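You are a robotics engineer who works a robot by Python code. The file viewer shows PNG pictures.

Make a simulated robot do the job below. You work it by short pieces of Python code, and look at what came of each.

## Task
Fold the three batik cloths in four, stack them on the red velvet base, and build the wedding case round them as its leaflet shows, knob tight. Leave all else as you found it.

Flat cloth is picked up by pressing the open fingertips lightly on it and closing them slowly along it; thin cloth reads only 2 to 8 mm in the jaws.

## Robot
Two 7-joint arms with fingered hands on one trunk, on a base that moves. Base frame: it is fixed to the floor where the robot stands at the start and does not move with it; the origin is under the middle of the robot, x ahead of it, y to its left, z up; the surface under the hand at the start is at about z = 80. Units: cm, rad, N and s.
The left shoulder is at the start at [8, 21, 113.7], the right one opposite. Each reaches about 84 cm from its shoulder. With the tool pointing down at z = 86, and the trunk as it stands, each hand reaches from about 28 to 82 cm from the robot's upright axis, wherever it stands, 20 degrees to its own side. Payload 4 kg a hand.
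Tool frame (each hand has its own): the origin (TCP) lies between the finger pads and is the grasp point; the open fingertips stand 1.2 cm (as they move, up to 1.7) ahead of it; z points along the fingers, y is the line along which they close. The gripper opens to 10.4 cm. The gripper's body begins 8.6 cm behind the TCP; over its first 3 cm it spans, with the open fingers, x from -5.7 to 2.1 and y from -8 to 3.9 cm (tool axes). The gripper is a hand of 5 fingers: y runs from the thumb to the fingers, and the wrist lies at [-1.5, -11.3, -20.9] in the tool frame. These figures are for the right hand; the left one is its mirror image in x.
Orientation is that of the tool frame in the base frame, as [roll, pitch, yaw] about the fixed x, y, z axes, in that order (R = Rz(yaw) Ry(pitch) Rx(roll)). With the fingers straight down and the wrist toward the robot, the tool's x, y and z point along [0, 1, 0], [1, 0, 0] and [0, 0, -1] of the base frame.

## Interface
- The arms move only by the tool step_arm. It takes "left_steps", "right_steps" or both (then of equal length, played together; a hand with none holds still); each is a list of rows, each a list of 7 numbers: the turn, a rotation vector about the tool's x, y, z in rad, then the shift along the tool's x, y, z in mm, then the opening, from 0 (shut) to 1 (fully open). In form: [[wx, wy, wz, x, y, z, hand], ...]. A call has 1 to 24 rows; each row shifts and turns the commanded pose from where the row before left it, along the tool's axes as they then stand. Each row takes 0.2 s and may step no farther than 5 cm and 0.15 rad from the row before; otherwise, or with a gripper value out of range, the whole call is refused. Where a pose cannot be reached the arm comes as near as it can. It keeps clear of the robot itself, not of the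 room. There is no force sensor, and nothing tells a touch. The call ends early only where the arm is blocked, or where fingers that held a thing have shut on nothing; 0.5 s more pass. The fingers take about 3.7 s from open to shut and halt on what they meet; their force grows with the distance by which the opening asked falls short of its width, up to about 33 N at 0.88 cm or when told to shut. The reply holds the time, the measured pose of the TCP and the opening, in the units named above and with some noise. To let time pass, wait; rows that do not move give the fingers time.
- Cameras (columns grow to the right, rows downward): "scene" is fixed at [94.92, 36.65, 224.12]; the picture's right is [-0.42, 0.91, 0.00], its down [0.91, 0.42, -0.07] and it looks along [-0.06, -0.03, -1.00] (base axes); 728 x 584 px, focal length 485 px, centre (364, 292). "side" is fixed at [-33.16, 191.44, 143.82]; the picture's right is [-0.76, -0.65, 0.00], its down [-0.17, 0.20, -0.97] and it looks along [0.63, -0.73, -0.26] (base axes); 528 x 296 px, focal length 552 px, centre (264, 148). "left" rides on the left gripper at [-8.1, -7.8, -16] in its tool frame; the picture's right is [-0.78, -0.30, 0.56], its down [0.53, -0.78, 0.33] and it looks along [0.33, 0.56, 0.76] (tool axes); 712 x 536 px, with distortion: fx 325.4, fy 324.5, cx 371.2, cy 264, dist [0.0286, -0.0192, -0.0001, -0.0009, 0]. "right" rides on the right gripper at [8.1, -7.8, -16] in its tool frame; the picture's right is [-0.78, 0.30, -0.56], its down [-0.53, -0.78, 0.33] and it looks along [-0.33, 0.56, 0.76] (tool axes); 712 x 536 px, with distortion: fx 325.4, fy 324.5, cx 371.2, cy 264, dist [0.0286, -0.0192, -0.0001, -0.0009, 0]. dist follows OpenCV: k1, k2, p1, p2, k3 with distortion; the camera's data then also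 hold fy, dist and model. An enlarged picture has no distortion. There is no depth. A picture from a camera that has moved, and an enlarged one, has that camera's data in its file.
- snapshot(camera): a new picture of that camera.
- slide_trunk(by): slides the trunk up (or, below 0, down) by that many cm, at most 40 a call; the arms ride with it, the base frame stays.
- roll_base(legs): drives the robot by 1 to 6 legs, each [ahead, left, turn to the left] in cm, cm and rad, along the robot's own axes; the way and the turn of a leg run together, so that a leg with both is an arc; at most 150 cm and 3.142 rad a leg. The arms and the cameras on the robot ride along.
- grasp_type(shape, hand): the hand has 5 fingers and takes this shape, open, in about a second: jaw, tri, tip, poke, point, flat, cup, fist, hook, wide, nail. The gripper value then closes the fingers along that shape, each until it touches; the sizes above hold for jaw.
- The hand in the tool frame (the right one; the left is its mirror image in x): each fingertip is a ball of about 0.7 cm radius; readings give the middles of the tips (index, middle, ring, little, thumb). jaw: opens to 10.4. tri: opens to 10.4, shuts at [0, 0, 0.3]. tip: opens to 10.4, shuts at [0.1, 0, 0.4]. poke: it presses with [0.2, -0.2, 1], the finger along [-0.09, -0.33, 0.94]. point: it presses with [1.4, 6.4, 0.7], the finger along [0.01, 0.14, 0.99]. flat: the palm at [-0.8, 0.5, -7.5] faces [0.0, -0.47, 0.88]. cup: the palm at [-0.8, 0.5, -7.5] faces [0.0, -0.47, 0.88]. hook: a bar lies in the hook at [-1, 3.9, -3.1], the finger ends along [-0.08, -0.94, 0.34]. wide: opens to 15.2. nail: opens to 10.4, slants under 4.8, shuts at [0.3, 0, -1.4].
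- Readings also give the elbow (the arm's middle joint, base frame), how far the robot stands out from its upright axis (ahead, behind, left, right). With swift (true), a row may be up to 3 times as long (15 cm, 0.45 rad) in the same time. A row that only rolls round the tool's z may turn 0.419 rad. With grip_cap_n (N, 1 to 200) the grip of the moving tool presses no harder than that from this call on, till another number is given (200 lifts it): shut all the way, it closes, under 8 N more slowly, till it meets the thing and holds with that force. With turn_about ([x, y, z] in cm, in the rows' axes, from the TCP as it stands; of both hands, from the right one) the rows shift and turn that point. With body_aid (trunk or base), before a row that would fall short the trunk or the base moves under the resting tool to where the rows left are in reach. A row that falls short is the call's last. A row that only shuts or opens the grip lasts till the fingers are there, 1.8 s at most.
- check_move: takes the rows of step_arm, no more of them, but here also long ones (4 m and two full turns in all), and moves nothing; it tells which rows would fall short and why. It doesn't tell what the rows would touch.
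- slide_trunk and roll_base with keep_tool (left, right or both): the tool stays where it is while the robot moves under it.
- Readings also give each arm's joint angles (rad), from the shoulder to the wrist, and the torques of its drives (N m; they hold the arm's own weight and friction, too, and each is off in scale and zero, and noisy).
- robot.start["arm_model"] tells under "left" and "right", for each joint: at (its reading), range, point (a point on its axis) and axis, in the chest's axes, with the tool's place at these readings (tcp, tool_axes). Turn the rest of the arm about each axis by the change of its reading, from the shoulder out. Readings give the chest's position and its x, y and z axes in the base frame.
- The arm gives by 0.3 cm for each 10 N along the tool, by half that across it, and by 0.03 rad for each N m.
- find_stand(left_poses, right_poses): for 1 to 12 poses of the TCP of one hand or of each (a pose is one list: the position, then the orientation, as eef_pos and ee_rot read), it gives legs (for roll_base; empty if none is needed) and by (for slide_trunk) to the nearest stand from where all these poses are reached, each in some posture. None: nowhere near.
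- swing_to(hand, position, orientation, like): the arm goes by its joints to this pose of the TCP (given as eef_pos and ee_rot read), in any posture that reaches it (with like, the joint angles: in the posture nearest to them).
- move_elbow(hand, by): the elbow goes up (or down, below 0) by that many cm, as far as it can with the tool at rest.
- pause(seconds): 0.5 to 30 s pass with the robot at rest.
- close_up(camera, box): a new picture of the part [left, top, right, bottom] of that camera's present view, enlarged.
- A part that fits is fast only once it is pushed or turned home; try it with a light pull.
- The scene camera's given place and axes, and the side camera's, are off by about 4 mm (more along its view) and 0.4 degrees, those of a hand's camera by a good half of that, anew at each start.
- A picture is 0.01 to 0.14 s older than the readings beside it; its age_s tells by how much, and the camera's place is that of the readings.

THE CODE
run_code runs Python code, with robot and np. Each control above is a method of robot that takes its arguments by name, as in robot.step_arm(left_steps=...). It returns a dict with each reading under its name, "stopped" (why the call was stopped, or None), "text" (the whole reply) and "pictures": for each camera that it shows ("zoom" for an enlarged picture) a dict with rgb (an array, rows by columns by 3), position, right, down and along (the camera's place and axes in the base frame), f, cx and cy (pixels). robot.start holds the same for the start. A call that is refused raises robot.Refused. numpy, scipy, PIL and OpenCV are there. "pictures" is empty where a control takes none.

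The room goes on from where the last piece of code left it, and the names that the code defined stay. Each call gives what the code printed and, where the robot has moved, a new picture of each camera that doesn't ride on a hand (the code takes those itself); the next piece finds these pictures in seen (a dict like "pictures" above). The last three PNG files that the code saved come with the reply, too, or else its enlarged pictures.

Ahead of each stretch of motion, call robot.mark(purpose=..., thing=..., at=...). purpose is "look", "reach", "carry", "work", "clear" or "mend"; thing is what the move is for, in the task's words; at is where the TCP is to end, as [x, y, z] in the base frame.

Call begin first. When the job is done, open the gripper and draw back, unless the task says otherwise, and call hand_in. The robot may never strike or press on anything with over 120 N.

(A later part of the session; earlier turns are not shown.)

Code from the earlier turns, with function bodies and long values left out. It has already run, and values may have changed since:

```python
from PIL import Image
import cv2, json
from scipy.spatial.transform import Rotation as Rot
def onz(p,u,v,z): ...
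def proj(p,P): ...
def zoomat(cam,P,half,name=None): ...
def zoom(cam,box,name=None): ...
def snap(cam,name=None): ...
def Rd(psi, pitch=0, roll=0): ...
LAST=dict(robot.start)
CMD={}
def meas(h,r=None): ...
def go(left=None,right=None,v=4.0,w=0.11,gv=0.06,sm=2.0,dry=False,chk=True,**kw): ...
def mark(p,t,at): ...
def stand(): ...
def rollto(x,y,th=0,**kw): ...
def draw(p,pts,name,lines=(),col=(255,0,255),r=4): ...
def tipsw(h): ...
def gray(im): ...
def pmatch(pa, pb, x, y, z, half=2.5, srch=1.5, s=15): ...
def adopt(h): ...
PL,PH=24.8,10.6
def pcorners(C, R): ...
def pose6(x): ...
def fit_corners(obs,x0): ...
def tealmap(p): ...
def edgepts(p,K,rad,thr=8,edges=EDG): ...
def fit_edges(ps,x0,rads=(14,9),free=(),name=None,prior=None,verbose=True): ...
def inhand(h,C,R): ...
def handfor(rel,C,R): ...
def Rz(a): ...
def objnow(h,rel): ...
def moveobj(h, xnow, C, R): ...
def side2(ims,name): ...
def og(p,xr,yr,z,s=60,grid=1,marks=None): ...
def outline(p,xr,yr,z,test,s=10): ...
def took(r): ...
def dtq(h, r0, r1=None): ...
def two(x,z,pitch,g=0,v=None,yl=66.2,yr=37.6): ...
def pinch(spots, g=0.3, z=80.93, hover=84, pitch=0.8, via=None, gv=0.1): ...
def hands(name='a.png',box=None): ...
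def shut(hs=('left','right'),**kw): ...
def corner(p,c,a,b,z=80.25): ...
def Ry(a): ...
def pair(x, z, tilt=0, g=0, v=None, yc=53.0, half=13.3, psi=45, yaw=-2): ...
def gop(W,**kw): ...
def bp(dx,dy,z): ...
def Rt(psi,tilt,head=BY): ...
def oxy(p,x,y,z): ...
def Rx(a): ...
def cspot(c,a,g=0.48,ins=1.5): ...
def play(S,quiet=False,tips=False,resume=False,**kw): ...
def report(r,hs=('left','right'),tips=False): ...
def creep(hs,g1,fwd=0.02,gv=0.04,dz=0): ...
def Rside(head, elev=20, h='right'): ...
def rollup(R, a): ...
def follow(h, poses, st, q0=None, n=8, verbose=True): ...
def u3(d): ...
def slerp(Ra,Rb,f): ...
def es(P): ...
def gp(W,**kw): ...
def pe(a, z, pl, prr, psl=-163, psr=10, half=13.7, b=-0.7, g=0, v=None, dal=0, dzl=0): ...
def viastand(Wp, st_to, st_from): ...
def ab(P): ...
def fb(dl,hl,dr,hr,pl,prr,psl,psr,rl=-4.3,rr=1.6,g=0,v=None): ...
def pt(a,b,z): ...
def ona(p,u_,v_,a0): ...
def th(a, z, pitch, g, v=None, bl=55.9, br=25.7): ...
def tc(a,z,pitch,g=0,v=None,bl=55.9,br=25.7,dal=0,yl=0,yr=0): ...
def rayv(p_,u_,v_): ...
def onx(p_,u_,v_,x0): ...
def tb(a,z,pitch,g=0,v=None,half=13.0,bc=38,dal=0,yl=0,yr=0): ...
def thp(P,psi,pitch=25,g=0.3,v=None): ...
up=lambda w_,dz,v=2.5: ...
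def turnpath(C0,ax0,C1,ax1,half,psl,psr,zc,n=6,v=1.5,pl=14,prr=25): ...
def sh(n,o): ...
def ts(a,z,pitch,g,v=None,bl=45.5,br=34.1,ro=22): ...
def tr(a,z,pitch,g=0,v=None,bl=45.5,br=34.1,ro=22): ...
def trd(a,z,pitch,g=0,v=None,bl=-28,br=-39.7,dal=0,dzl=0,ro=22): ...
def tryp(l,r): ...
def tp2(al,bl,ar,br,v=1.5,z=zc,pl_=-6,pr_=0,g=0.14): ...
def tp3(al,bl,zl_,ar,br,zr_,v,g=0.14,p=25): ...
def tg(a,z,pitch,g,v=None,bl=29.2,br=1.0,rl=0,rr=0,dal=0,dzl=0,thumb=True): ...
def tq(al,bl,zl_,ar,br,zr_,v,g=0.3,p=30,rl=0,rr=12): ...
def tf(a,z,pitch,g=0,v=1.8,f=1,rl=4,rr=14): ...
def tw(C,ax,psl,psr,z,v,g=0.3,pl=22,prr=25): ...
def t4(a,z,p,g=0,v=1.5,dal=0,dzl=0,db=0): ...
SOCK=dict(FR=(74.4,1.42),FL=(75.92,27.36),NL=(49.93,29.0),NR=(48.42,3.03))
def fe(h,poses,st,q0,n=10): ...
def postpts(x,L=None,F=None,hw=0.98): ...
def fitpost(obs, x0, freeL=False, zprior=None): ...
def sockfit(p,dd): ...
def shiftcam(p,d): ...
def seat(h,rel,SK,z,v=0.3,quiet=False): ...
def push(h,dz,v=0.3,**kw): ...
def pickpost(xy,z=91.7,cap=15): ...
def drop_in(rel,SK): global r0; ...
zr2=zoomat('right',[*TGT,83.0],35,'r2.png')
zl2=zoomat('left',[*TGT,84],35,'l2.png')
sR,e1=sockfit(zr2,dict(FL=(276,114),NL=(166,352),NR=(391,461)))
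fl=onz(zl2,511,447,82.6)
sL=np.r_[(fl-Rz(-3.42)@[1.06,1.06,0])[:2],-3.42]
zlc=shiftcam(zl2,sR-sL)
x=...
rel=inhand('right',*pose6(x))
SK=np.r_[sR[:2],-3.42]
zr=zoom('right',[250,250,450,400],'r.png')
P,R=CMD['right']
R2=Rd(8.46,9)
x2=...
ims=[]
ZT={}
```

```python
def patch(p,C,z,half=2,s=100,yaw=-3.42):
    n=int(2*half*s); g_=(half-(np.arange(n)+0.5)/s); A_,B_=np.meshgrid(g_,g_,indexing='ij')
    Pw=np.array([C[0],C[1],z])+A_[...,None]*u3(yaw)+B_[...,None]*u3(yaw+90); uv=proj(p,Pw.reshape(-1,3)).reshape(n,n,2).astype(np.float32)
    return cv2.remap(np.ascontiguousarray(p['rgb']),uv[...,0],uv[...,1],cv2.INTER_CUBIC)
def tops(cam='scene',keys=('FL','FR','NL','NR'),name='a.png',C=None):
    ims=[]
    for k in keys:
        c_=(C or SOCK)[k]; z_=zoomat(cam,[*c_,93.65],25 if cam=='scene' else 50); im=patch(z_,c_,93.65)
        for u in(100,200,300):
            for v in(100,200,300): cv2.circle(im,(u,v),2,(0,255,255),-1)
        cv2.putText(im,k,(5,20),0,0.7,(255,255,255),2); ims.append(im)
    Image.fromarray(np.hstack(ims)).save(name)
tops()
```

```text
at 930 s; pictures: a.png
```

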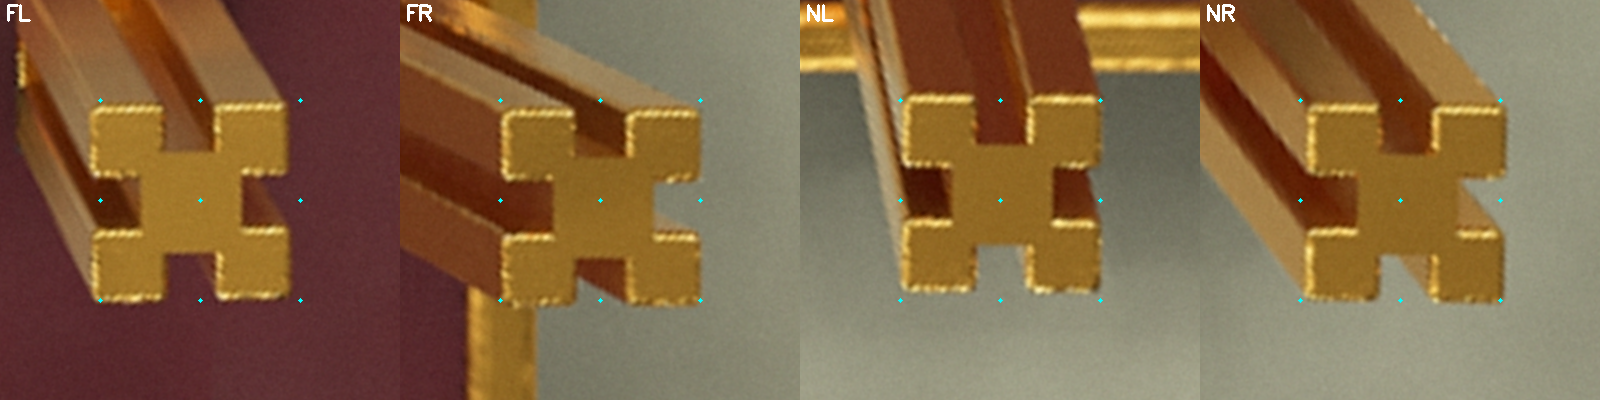

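```python
TOP={k:np.array(SOCK[k])+(Rz(-3.42)@[da,db,0])[:2] for k,(da,db) in dict(FL=(-.02,.10),FR=(-.07,-.02),NL=(.07,-.02),NR=(-.03,-.06)).items()}
def pickpane(x2,lift=3,pitch=9):
    Rg=Rd(x2[3],pitch); C_=np.array([x2[0],x2[1],x2[2]+10.6-2.45]); Pg=C_-Rg@[0,-0.1,0.35]
    go(right=[(Pg+[0,0,3.5],Rg,0.26,1.5),(Pg,Rg,0.2,1.0)],sm=1,tips=True,gv=0.05)
    tp_=LAST['right_fingertips']; assert abs(tp_[0][1]-tp_[1][1])<0.4
    shut(('right',),grip_cap_n=20)
    P=CMD['right'][0]; go(right=[(P+[0,0,lift],None,None,0.9)],sm=1,tips=True)
x2[2]=80.15
pickpane(x2,3)
xp=fit_edges([zoom('right',[110,130,510,470])],np.r_[x2[:2],83.1,x2[3],0,0],rads=(25,14,9),name='f.png')
```

```text
r t932 [ 60.2  -18.45  88.57] ypr [ 8.28 -8.91 -0.12] err [ 0.03 -0.01 -0.09] w 2.04 q [ 1.   0.7 -1.1  1.4  0.7 -0.9 -0.1]
   tips [0.97, 1.68, 0.4] [-0.85, 1.62, 0.31] [0.02, -1.89, 0.36]
r t934 [ 60.21 -18.5   88.61] ypr [ 8.28 -8.8  -0.12] err [ 0.04 -0.06 -0.05] w 0.0 q [ 1.   0.7 -1.1  1.4  0.7 -0.9 -0.1]
   tips [0.81, 0.64, 0.4] [-0.53, 0.64, 0.35] [-0.03, -0.58, 0.34]
r t936 [ 60.22 -18.45  91.61] ypr [ 8.28 -8.91 -0.12] err [ 0.05 -0.01 -0.05] w 0.0 q [ 1.   0.7 -1.1  1.4  0.7 -1.  -0.1]
   tips [0.71, 0.61, 0.4] [-0.89, 0.61, 0.3] [-0.03, -0.58, 0.34]
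pane [ 60.68 -18.79  83.22   7.56  -2.25  -2.27] off [0. 0. 0.] n [93] med 0.003442400473127211
at 936 s; pictures: scene, side, f.png
```

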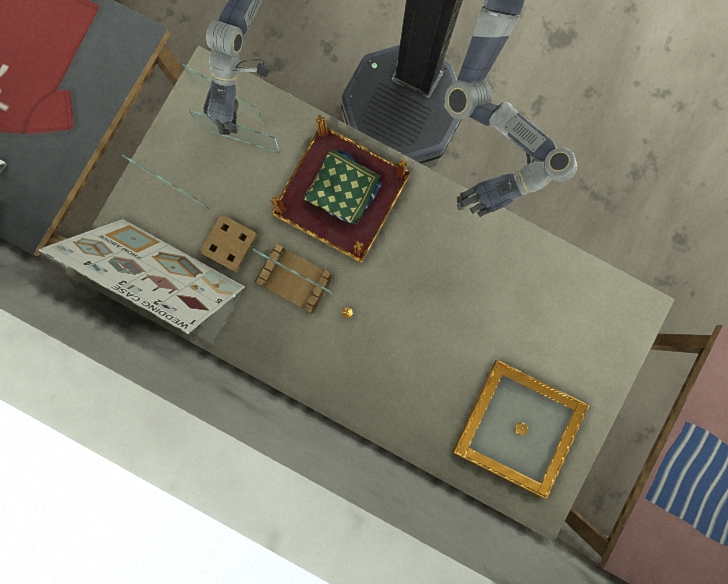

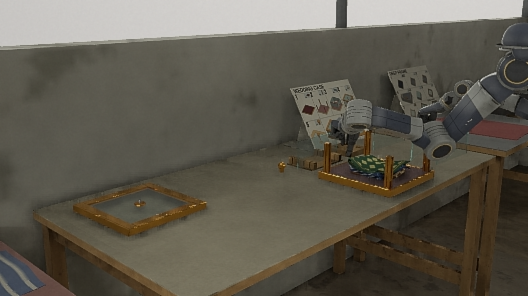

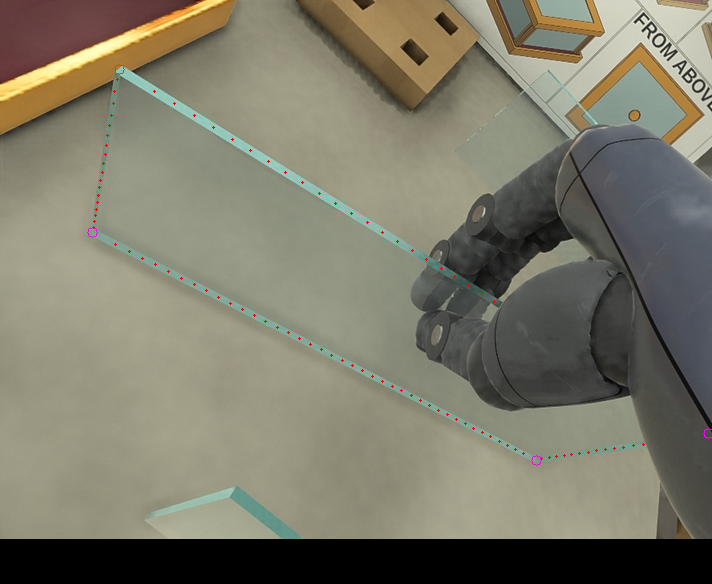

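```python
rel=inhand('right',*pose6(xp)); print(rel[0],Rot.from_matrix(rel[1]).as_euler('ZYX',degrees=True))
def wall(kl,kr):
    d_=TOP[kl]-TOP[kr]; return (TOP[kl]+TOP[kr])/2, np.degrees(np.arctan2(d_[1],d_[0]))-90
CW,YW=wall('NR','FR'); print(CW,YW)
W=[handfor(rel,[60.7,-18.5,92],Rz(8))+(None,2.5),handfor(rel,[61,-14,96],Rz(25))+(None,2.5),handfor(rel,[*CW,96],Rz(YW))+(None,2.5),handfor(rel,[*CW,94.4],Rz(YW))+(None,0.8)]
print(go(right=W,dry=True)); fe('right',[w_[:2] for w_ in W]+[handfor(rel,[*CW,82.6],Rz(YW))],stand(),None)
```

```text
[-0.38 -0.9   8.36] [ 90.71  -6.67 177.74]
[61.36  2.19] 86.54186031765883
20 rows every row is in reach
right fingertips at the last pose, as now bent (base frame): [[60.6, 2.7, 102.5], [62.2, 2.6, 102.5], [64.0, 0.7, 109.1], [65.2, 0.5, 109.6], [61.3, 1.5, 102.4]]
True
   [ 61. -18. 100.] err 0.0 mg 0.82 [ 0.9  0.9 -1.   1.4  0.9 -1.2 -0. ] elbow [ 20. -28. 108.]
   [ 61. -14. 104.] err 0.0 mg 0.75 [ 0.8  1.1 -0.9  1.4  1.1 -1.3 -0.2] elbow [ 23. -28. 110.]
   [ 61.   2. 104.] err 0.0 mg 0.43 [ 0.3  1.3 -0.9  0.7  1.6 -1.6 -1.2] elbow [ 35. -19. 117.]
   [ 61.   2. 103.] err 0.0 mg 0.45 [ 0.3  1.3 -0.9  0.7  1.6 -1.6 -1.3] elbow [ 34. -19. 116.]
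   [61.  2. 91.] err 0.0 mg 0.50 [ 0.3  1.1 -0.9  0.5  1.6 -1.4 -1.5] elbow [ 33. -17. 112.]
at 936 s; pictures: scene, side
```

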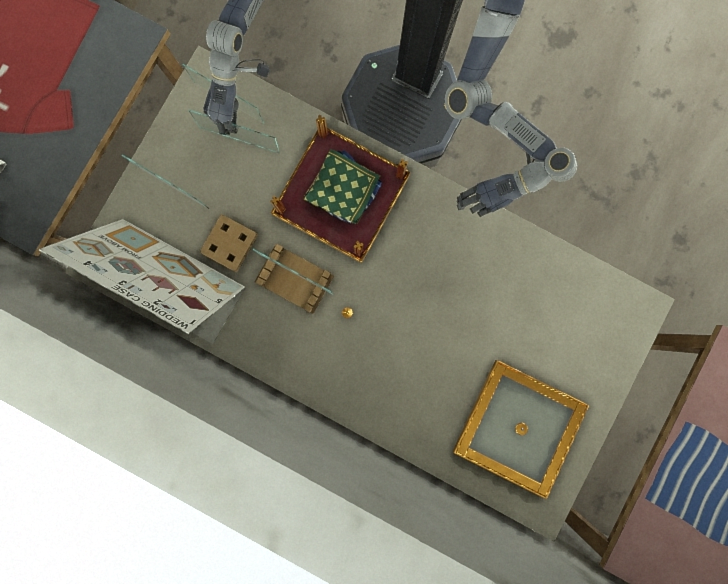

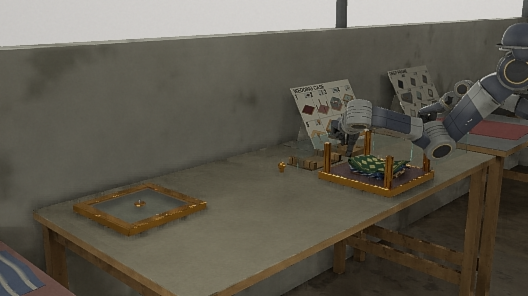

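```python
mark('carry','glass pane',[*CW,91])
go(right=W,sm=1.5,tips=True)
xp=fit_edges([zoom('right',[110,130,510,470])],objnow('right',rel),rads=(14,9),name='f.png')
za=zoomat('right',[*TOP['NR'],93.65],40,'a.png'); zb=zoomat('right',[*TOP['FR'],93.65],30,'b.png')
```

```text
r t941 [ 61.36   2.04 102.83] ypr [87.01 -6.62  2.31] err [ 0.07 -0.07  0.02] w 0.0 q [ 0.3  1.3 -0.9  0.7  1.6 -1.6 -1.2]
   tips [0.71, 0.61, 0.4] [-0.89, 0.61, 0.3] [-0.15, -0.64, 0.28]
pane [61.41  2.02 94.42 86.62 -0.04 -0.27] off [0. 0. 0.] n [84] med 0.0033971748863813123
at 941 s; pictures: scene, side, f.png, a.png, b.png
```

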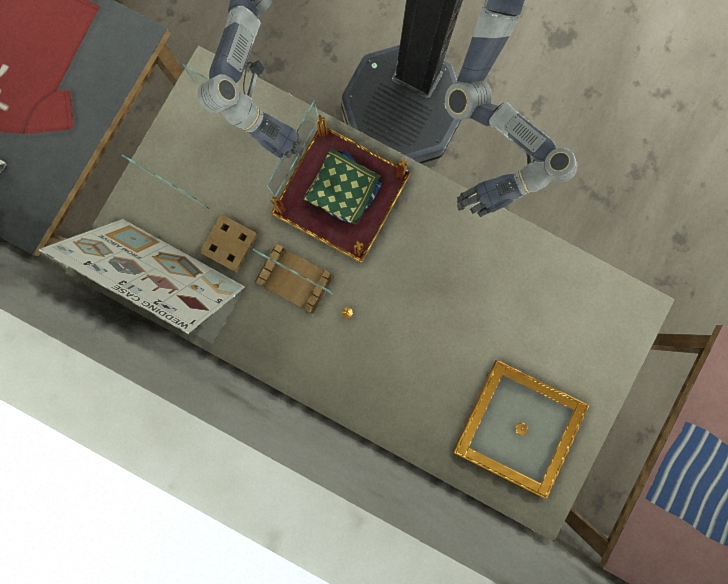

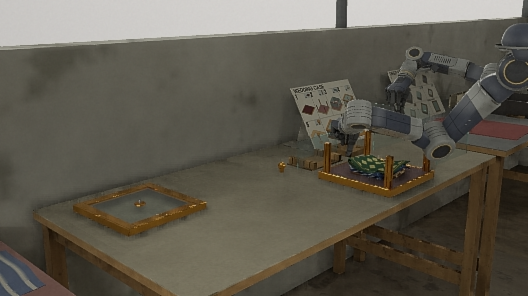

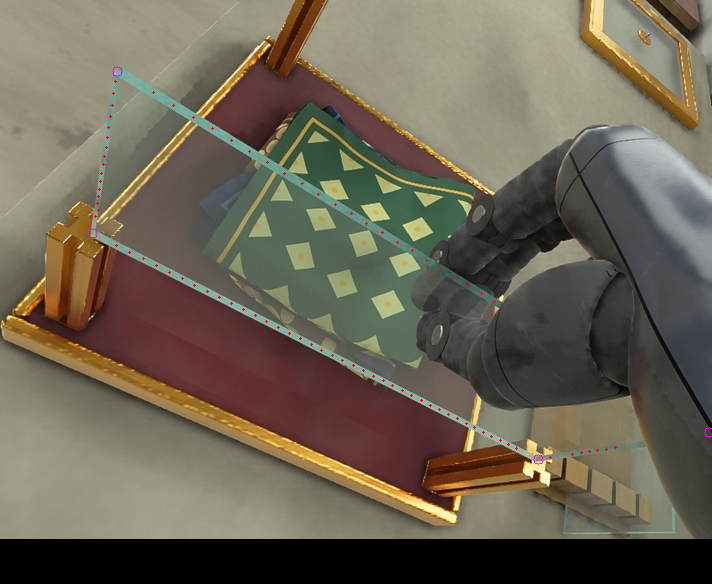

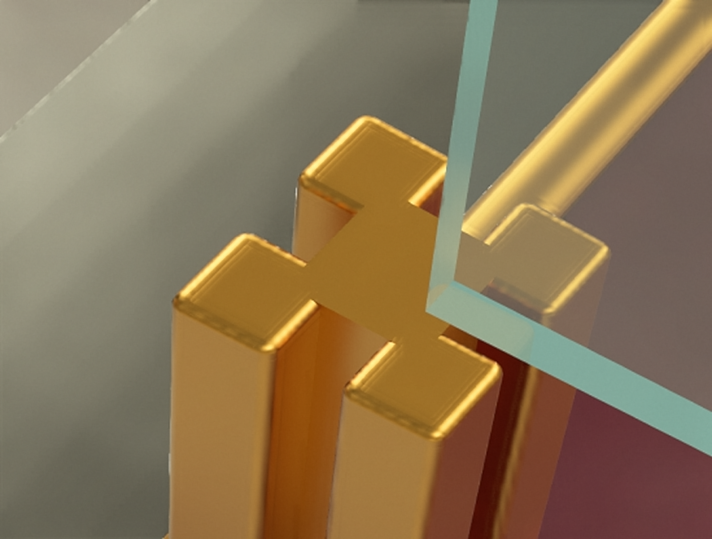

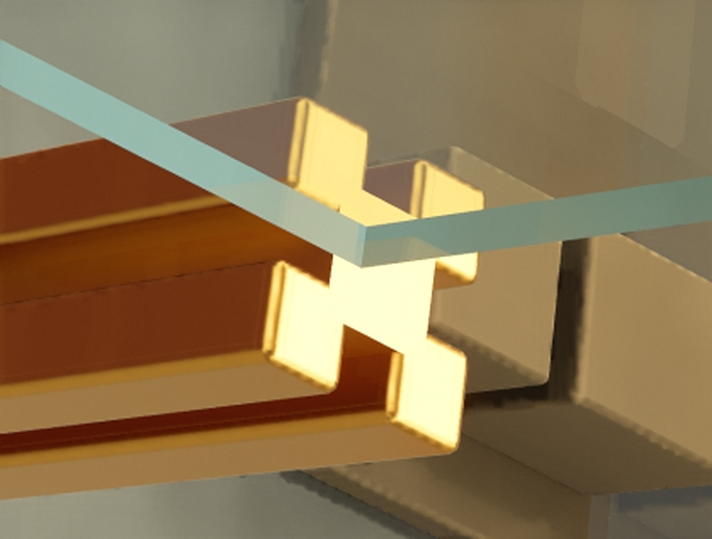

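```python
def tops2(ps,keys,xp=None,name='a.png',z=93.65):
    ims=[]
    for p_,k in zip(ps,keys):
        c_=TOP[k]; im=patch(p_,c_,z,half=1.5,s=200)
        for u in(100,300,500):
            for v in(100,300,500): cv2.circle(im,(u,v),3,(0,0,255),-1)
        for u,v in [(248,200),(352,200),(248,400),(352,400),(200,248),(200,352),(400,248),(400,352)]: cv2.circle(im,(u,v),2,(0,0,255),-1)
        if xp is not None:
            C_,R_=pose6(xp); e_=min([C_+R_@[0,s_*PL/2,0] for s_ in(1,-1)],key=lambda q:np.linalg.norm(q[:2]-c_)); dn=(C_-e_)/np.linalg.norm(C_-e_)
            pts=[e_+R_@[sx*0.165,0,0]+dn*t_ for sx,t_ in[(1,1),(1,0),(-1,0),(-1,1)]]
            pts=np.array([[300-200*(q[:2]-c_)@u3(86.58)[:2],300-200*(q[:2]-c_)@u3(-3.42)[:2]] for q in pts]).round().astype(np.int32); cv2.polylines(im,[pts],False,(255,0,255),1)
            print(k,'corner z',round(e_[2],2),'rel to TOP (a,b)',np.round([(e_[:2]-c_)@u3(-3.42)[:2],(e_[:2]-c_)@u3(86.58)[:2]],2))
        cv2.putText(im,k,(5,20),0,0.7,(255,255,255),2); ims.append(im)
    Image.fromarray(np.hstack(ims)).save(name)
tops2([za,zb],['NR','FR'],xp)
K=pcorners(*pose6(xp)); print(proj(za,K['BL']),proj(zb,K['BR']))
```

```text
NR corner z 94.36 rel to TOP (a,b) [ 0.66 -0.18]
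FR corner z 94.48 rel to TOP (a,b) [-0.53 -0.15]
[437.   293.14] [375.38 251.49]
at 941 s; pictures: a.png
```

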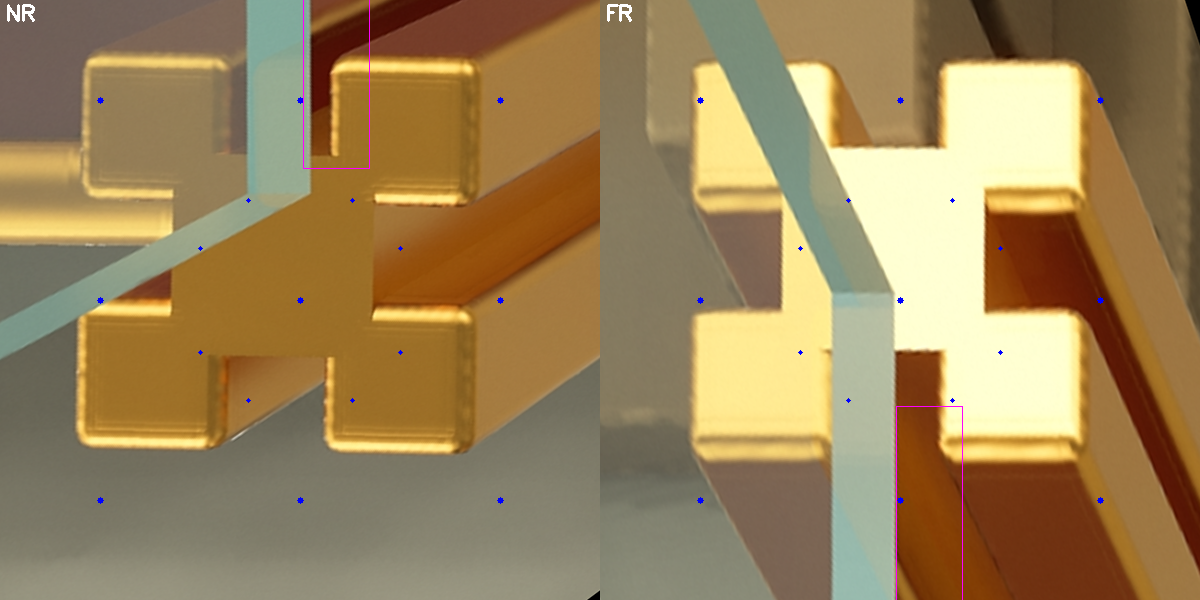

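```python
def pxoff(k,u,v): return TOP[k]+(300-v)/200*u3(-3.42)[:2]+(300-u)/200*u3(86.58)[:2]
GL=pxoff('NR',274,255); GR_=pxoff('FR',283,249)
cL=onz(za,441,297,94.38); cR=onz(zb,363.5,247,94.42); print('length',np.linalg.norm(cL-cR),'span',np.linalg.norm(GL-GR_))
def panefrom(cL,cR,pitch):
    d_=cL-cR; return np.r_[(cL+cR)/2,np.degrees(np.arctan2(d_[1],d_[0]))-90,pitch,np.degrees(np.arcsin(d_[2]/np.linalg.norm(d_)))]
xp2=panefrom(cL,cR,xp[4]); print(xp2,xp)
rel=inhand('right',*pose6(xp2))
def target(GL,GR_,z,roll=0,ds=0):
    d_=GL-GR_; yw=np.degrees(np.arctan2(d_[1],d_[0]))-90; c_=(GL+GR_)/2+ds*d_/np.linalg.norm(d_)
    return pose6(np.r_[c_,z,yw,0,roll])
def cornersnow(rel,GL,GR_):
    K=pcorners(*pose6(objnow('right',rel))); d_=np.r_[(GL-GR_)/np.linalg.norm(GL-GR_),0]; n_=np.cross(d_,[0,0,1])
    o=[[(K['BL']-np.r_[GL,0])@n_,-(K['BL']-np.r_[GL,0])@d_-0.5,K['BL'][2]],[(K['BR']-np.r_[GR_,0])@n_,(K['BR']-np.r_[GR_,0])@d_-0.5,K['BR'][2]]]
    print('  L (side, gap, z)',np.round(o[0],2),' R',np.round(o[1],2),'zerr %.2f'%(meas('right')[0][2]-CMD['right'][0][2])); return np.array(o)
def pmove(z,roll=0,ds=0,v=0.3):
    P,R=moveobj('right',objnow('right',rel),*target(GL,GR_,z,roll,ds)); go(right=[(P,R,None,v)],sm=0,chk=False,quiet=True); return cornersnow(rel,GL,GR_)
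pmove(94.1,-1.2,-0.12)
za=zoomat('right',[*TOP['NR'],93.65],40); zb=zoomat('right',[*TOP['FR'],93.65],30); tops2([za,zb],['NR','FR'],objnow('right',rel))
```

```text
length 24.689025244739916 span 26.01985016276586
[61.4   2.02 94.4  86.69 -0.04 -0.09] [61.41  2.02 94.42 86.62 -0.04 -0.27  0.    0.    0.  ]
  L (side, gap, z) [ 0.1   0.16 93.79]  R [ 0.06  0.06 94.3 ] zerr -0.04
NR corner z 93.79 rel to TOP (a,b) [0.89 0.23]
FR corner z 94.3 rel to TOP (a,b) [-0.31  0.14]
at 942 s; pictures: scene, side, a.png
```

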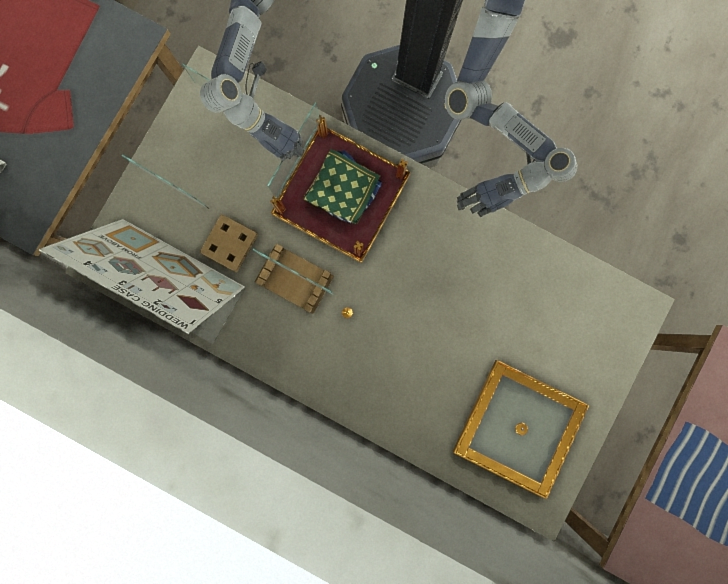

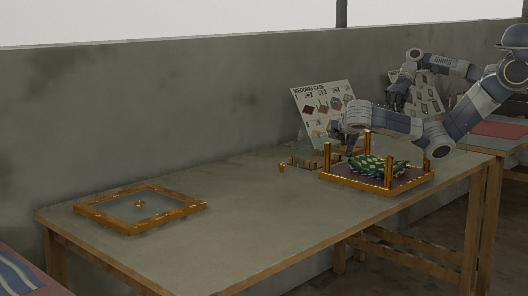

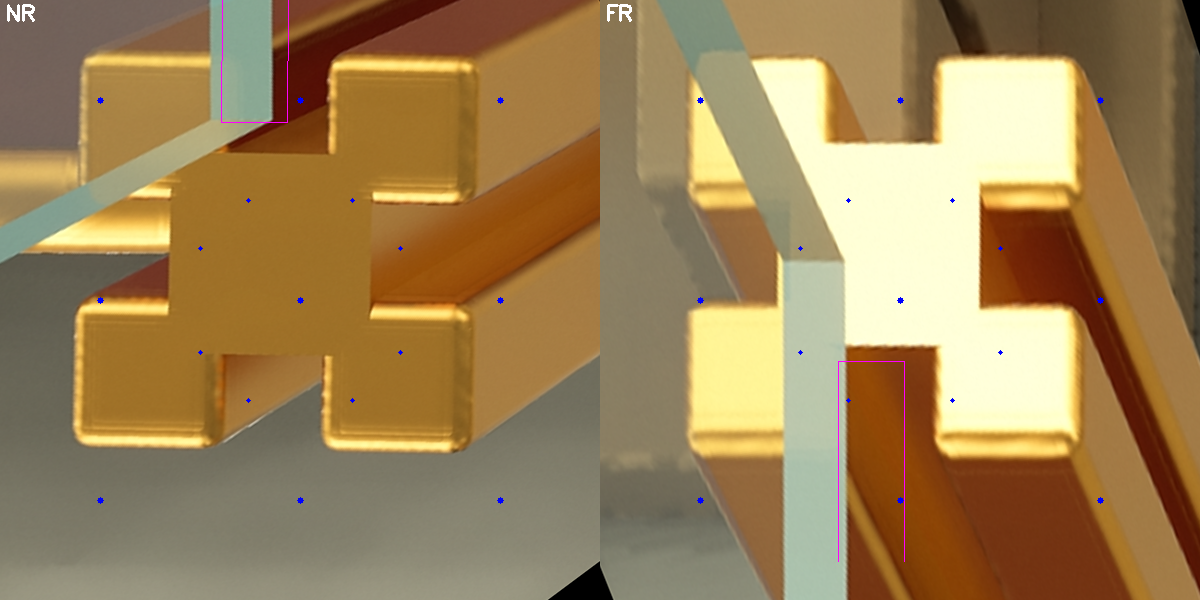

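```python
def pshift(side=0,along=0,dz=0,v=0.3,dyaw=0):
    d_=np.r_[(GL-GR_)/np.linalg.norm(GL-GR_),0]; n_=np.cross(d_,[0,0,1]); P,R=CMD['right']
    go(right=[(P+side*n_+along*d_+[0,0,dz],Rz(dyaw)@R,None,v)],sm=0,chk=False,quiet=True); return cornersnow(rel,GL,GR_)
o=pshift(side=-0.09)
if abs(o[0,0])>0.05: o=pshift(side=-o[0,0]*0.9)
o=pshift(side=-o[0,0]*0.5,dz=-0.42)
za=zoomat('right',[*TOP['NR'],93.65],40); zb=zoomat('right',[*TOP['FR'],93.65],30); tops2([za,zb],['NR','FR'],objnow('right',rel))
```

```text
L (side, gap, z) [-0.03  0.18 93.79]  R [-0.07  0.04 94.3 ] zerr -0.04
  L (side, gap, z) [-0.03  0.18 93.42]  R [-0.07  0.04 93.93] zerr 0.01
NR corner z 93.42 rel to TOP (a,b) [0.91 0.1 ]
FR corner z 93.93 rel to TOP (a,b) [-0.29  0.01]
at 943 s; pictures: scene, side, a.png
```

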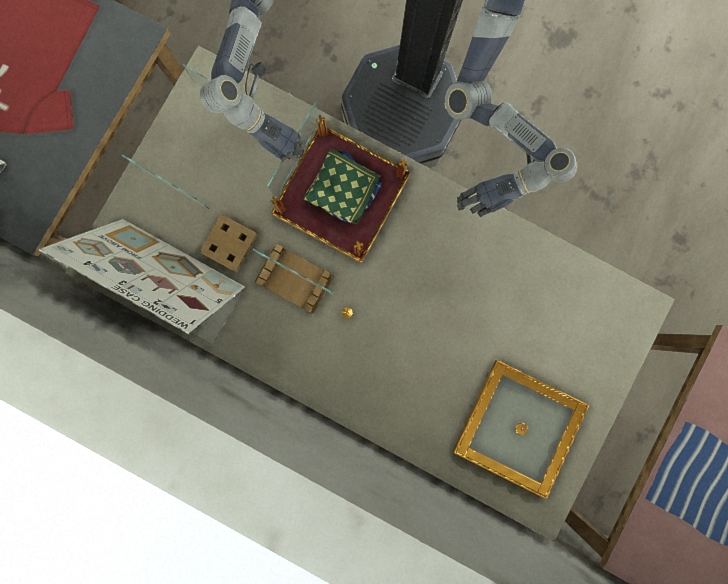

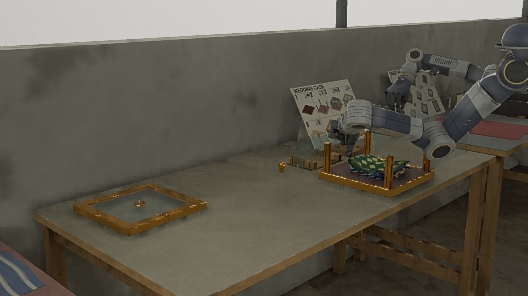

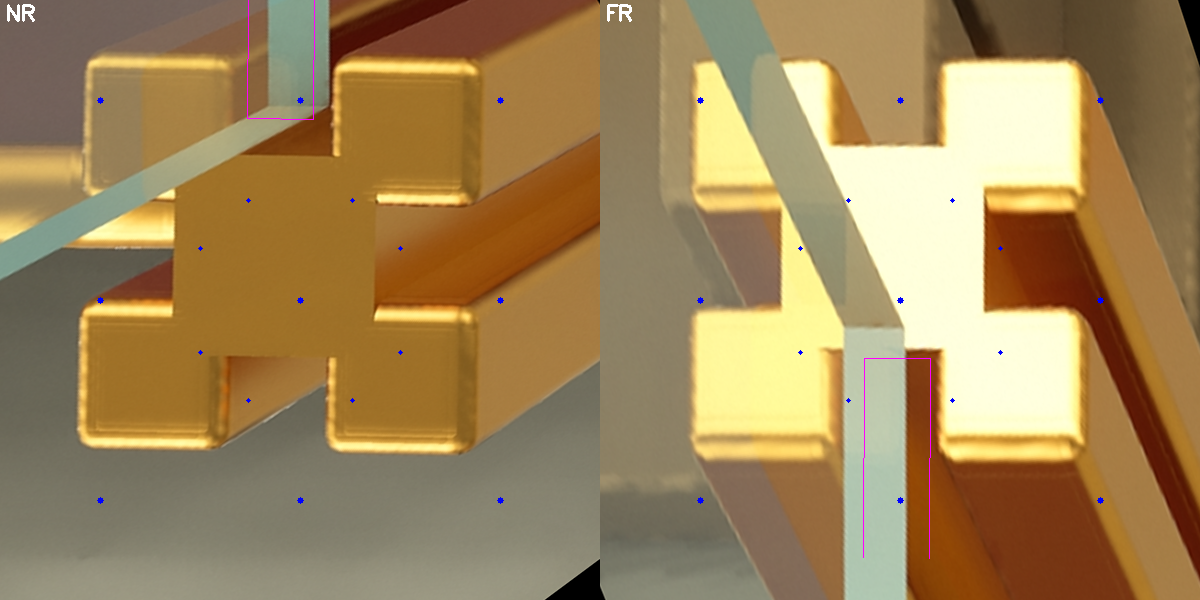

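```python
o=pshift(side=0.06,along=0.15,dz=-0.1)
if abs(o[1,0])>0.06: o=pshift(side=-o[1,0]*0.9)
r0=dict(LAST); o=pshift(side=-o[1,0]*0.5,dz=-0.6); print(dtq('right',r0))
za=zoomat('right',[*TOP['NR'],93.65],40); zb=zoomat('right',[*TOP['FR'],93.65],30); tops2([za,zb],['NR','FR'],objnow('right',rel))
```

```text
L (side, gap, z) [ 0.05  0.04 93.3 ]  R [ 0.01  0.19 93.81] zerr -0.01
  L (side, gap, z) [ 0.04  0.01 92.66]  R [-0.    0.22 93.17] zerr -0.05
[ 0.15 -0.05 -0.17]
NR corner z 92.66 rel to TOP (a,b) [0.73 0.17]
FR corner z 93.17 rel to TOP (a,b) [-0.46  0.08]
at 944 s; pictures: scene, side, a.png
```

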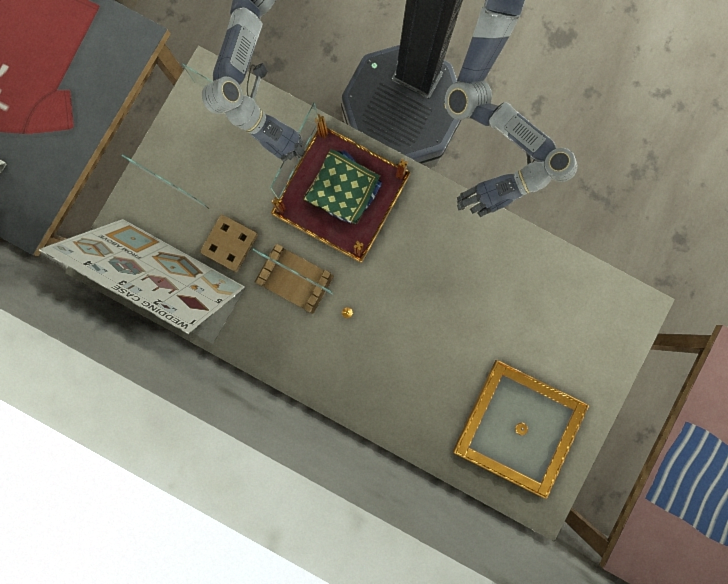

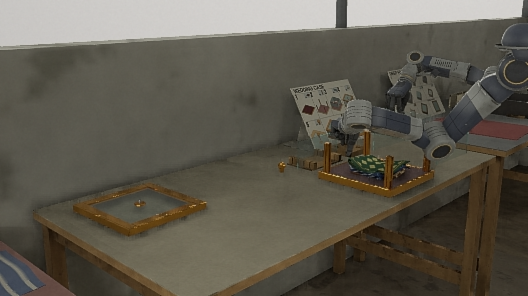

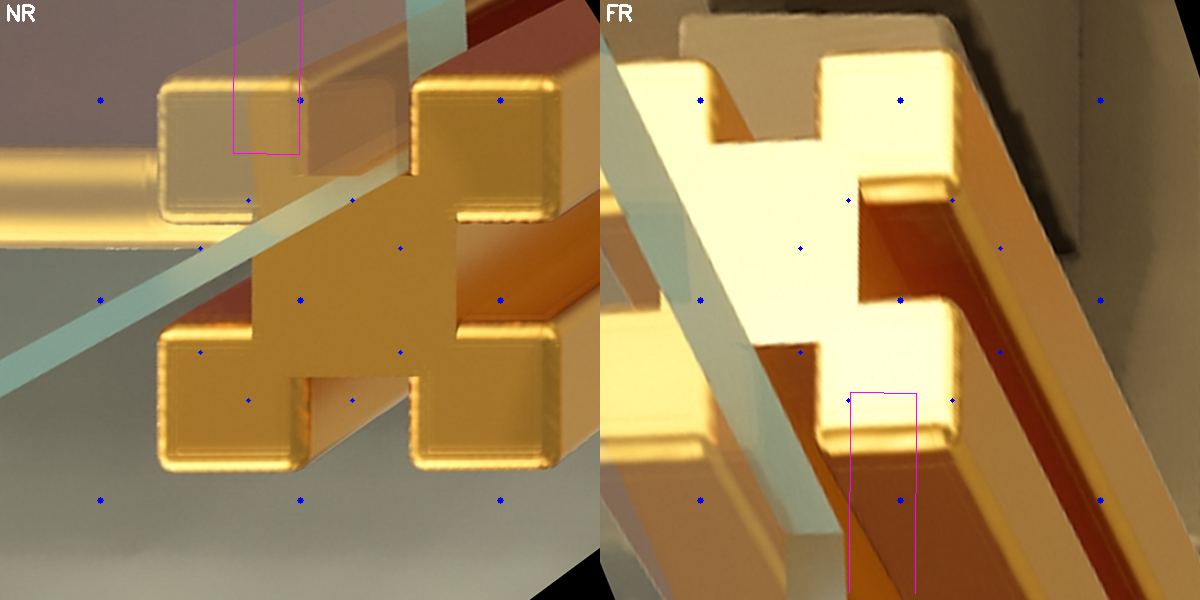

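```python
x0=objnow('right',rel); x0[3]+=2.3
xp=fit_edges([zoom('right',[110,130,510,470])],x0,rads=(14,9),name='f.png'); print(LAST['right_fingertips'])
za=zoomat('right',[*TOP['NR'],93.0],45,'a.png'); zb=zoomat('right',[*TOP['FR'],93.0],35,'b.png')
```

```text
pane [61.39  2.35 92.95 88.95 -0.71 -0.77] off [0. 0. 0.] n [77] med 0.00208618122425922
[[1.12, 0.55, 0.36], [-0.89, 0.61, 0.3], [-2.5, -0.45, -6.61], [-3.7, -0.48, -7.06], [-0.15, -0.64, 0.28]]
at 944 s; pictures: f.png, a.png, b.png
```

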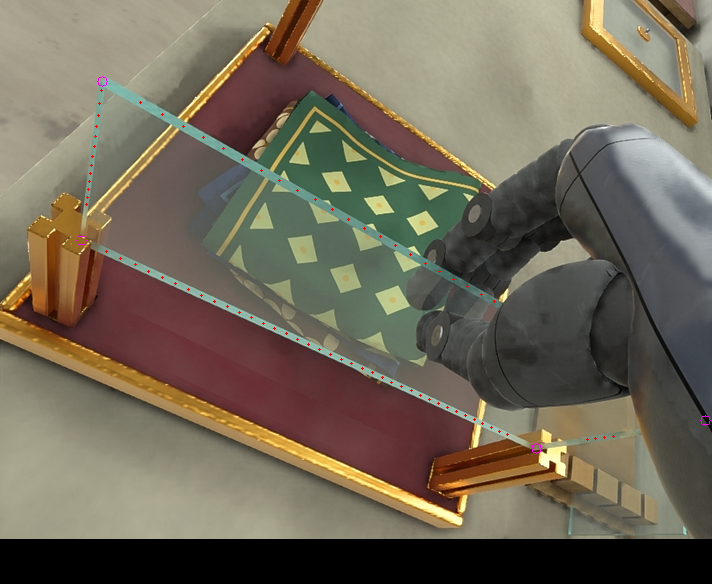

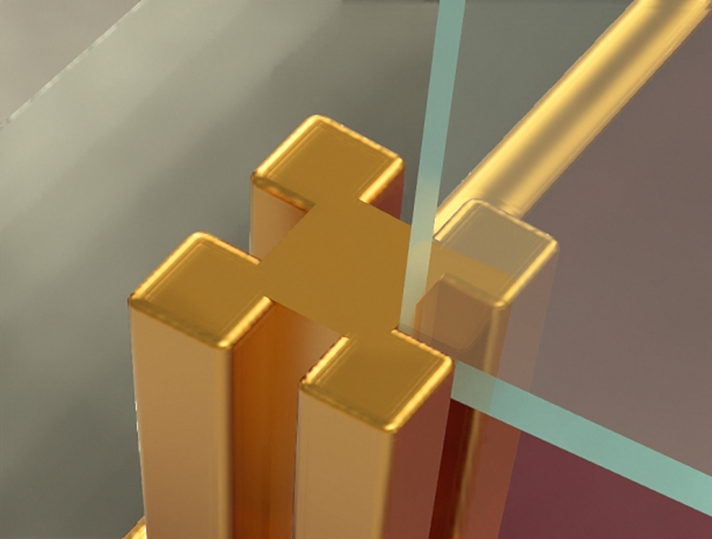

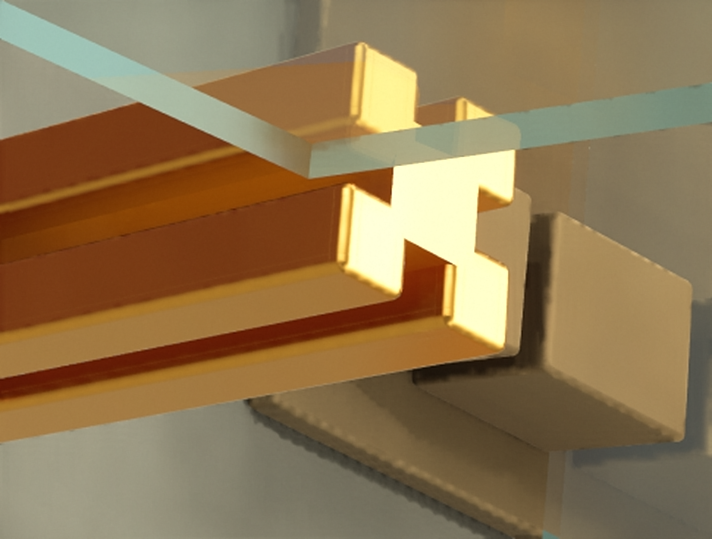

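```python
rel=inhand('right',*pose6(xp))
def pslide(zs_,v=1.0):
    xn=objnow('right',rel); W=[moveobj('right',xn,*target(GL,GR_,z,0,0))+(None,v_) for z,v_ in zs_]
    go(right=W,sm=0.5,chk=False,quiet=True); o=cornersnow(rel,GL,GR_); print('  F',np.round(dtq('right',r0),1)); return o
mark('work','glass pane',[*CW,91])
pslide([(92.4,0.3),(88,1.0)])
xp=fit_edges([zoom('right',[110,130,510,470])],objnow('right',rel),rads=(14,9),name='f.png')
za=zoomat('right',[*TOP['NR'],93.65],50); zb=zoomat('right',[*TOP['FR'],93.65],40); tops2([za,zb],['NR','FR'])
```

```text
L (side, gap, z) [ 0.02  0.16 87.91]  R [ 0.04  0.06 88.06] zerr -0.07
  F [-0.5  0.1  1.2]
pane [61.65  2.27 88.02 86.79  0.06 -0.17] off [0. 0. 0.] n [66] med 0.0011740046523756459
at 946 s; pictures: scene, side, f.png, a.png
```

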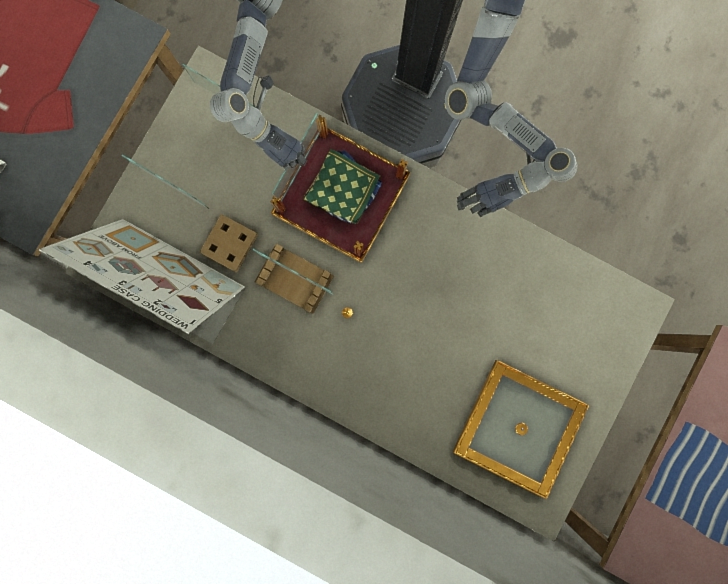

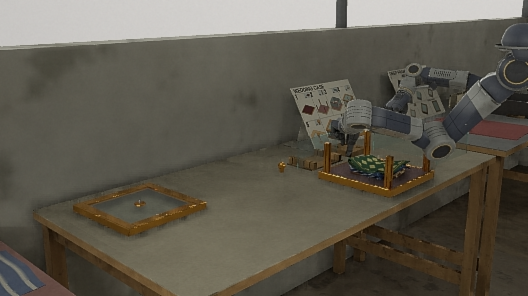

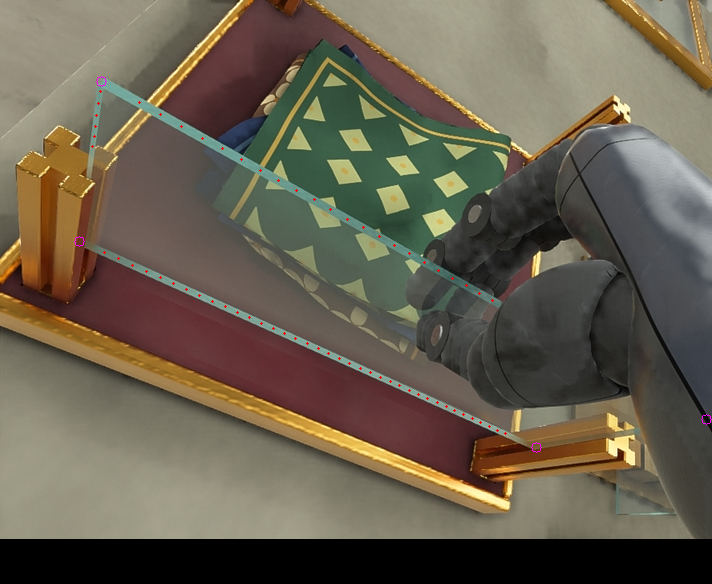

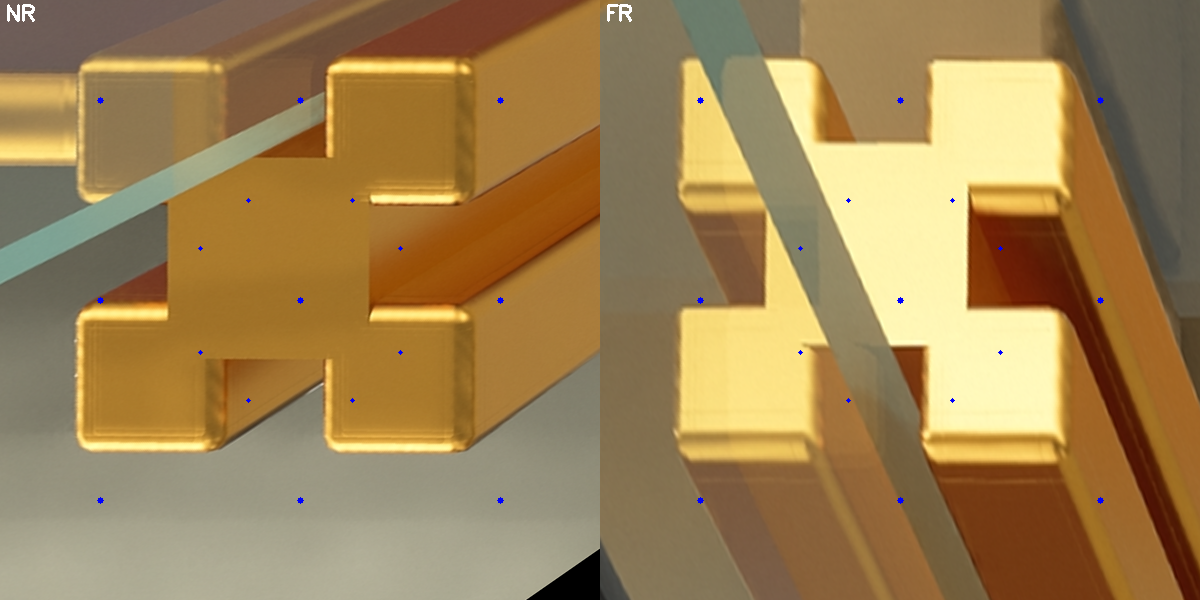

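```python
pslide([(83.4,1.0),(82.5,0.4)])
xp=fit_edges([zoom('right',[110,130,510,470])],objnow('right',rel),rads=(14,9),name='f.png')
```

```text
L (side, gap, z) [-0.02  0.19 82.71]  R [ 0.01  0.03 82.74] zerr 0.16
  F [-0.2  0.8 -4.2]
pane [61.68  2.21 82.91 87.06 -0.09  0.01] off [0. 0. 0.] n [22] med 0.0028228205907026905
at 948 s; pictures: scene, side, f.png
```

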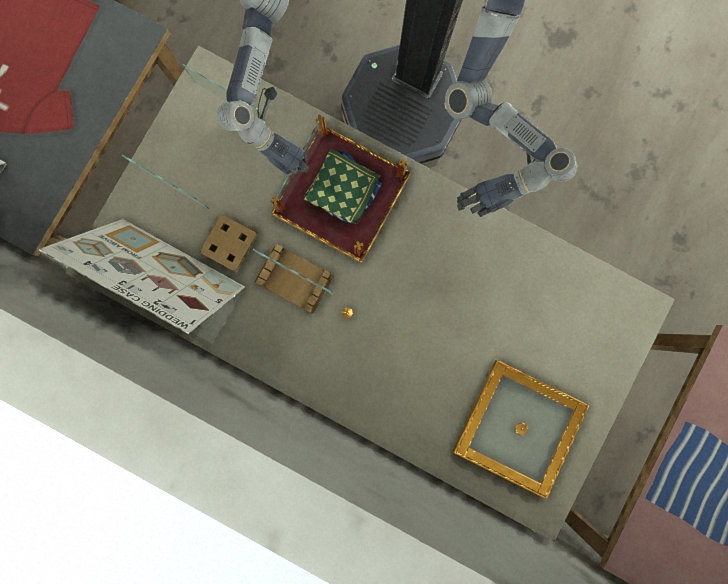

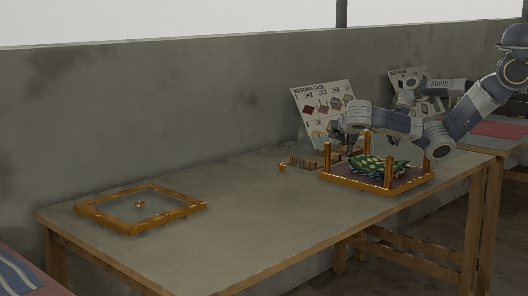

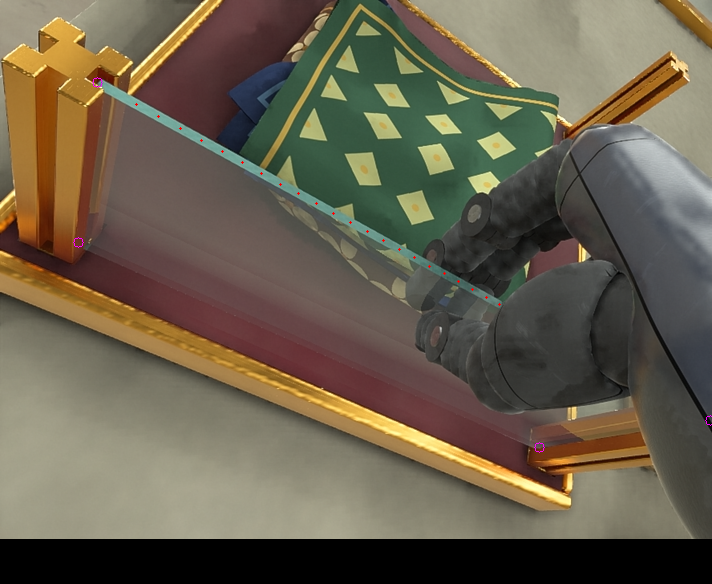

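```python
mark('clear','glass pane',[*CW,97.5])
P,R=CMD['right']
go(right=[(P+[0,0,0.15],R,0.24)],sm=0,gv=0.1,chk=False,quiet=True)
R1=Rd(-5.8,9)
W=[(P+[0,0,6],R,0.28,2),([50.6,-27.9,95.5],R1,0.3,3.5)]
fe('right',[w_[:2] for w_ in W],stand(),None,n=20)
mark('reach','glass pane',[50.8,-27.9,88.6])
go(right=W,sm=1.5,tips=True,w=0.13)
x2=fit_edges([zoom('right',[110,130,510,470])],np.array([50.83,-27.94,80.1,-5.8,0,0]),name='f.png',prior=np.array([1,1,0.05,5,0.3,0.3]))
tops(); print(LAST['right_elbow'])
```

```text
[62.  2. 97.] err 0.0 mg 0.56 [ 0.3  1.2 -0.9  0.7  1.6 -1.4 -1.3] elbow [ 33. -18. 114.]
   [ 51. -28.  96.] err 0.0 mg 0.53 [ 1.3  0.6 -1.   1.7  0.6 -1.2 -0.1] elbow [ 10. -23. 101.]
r t955 [ 50.61 -27.91  95.4 ] ypr [-5.72 -8.91  0.  ] err [ 0.01 -0.01 -0.1 ] w 3.08 q [ 1.3  0.6 -1.   1.7  0.6 -1.2 -0.1]
   tips [0.9, 2.19, 0.41] [-0.94, 2.31, 0.39] [-0.02, -2.41, 0.35]
pane [ 50.88 -27.82  80.19  -6.07  -0.05  -0.  ] off [0. 0. 0.] n [50] med 0.0021604379495689754
[9.7, -23.0, 100.4]
at 955 s; pictures: scene, side, f.png, a.png
```

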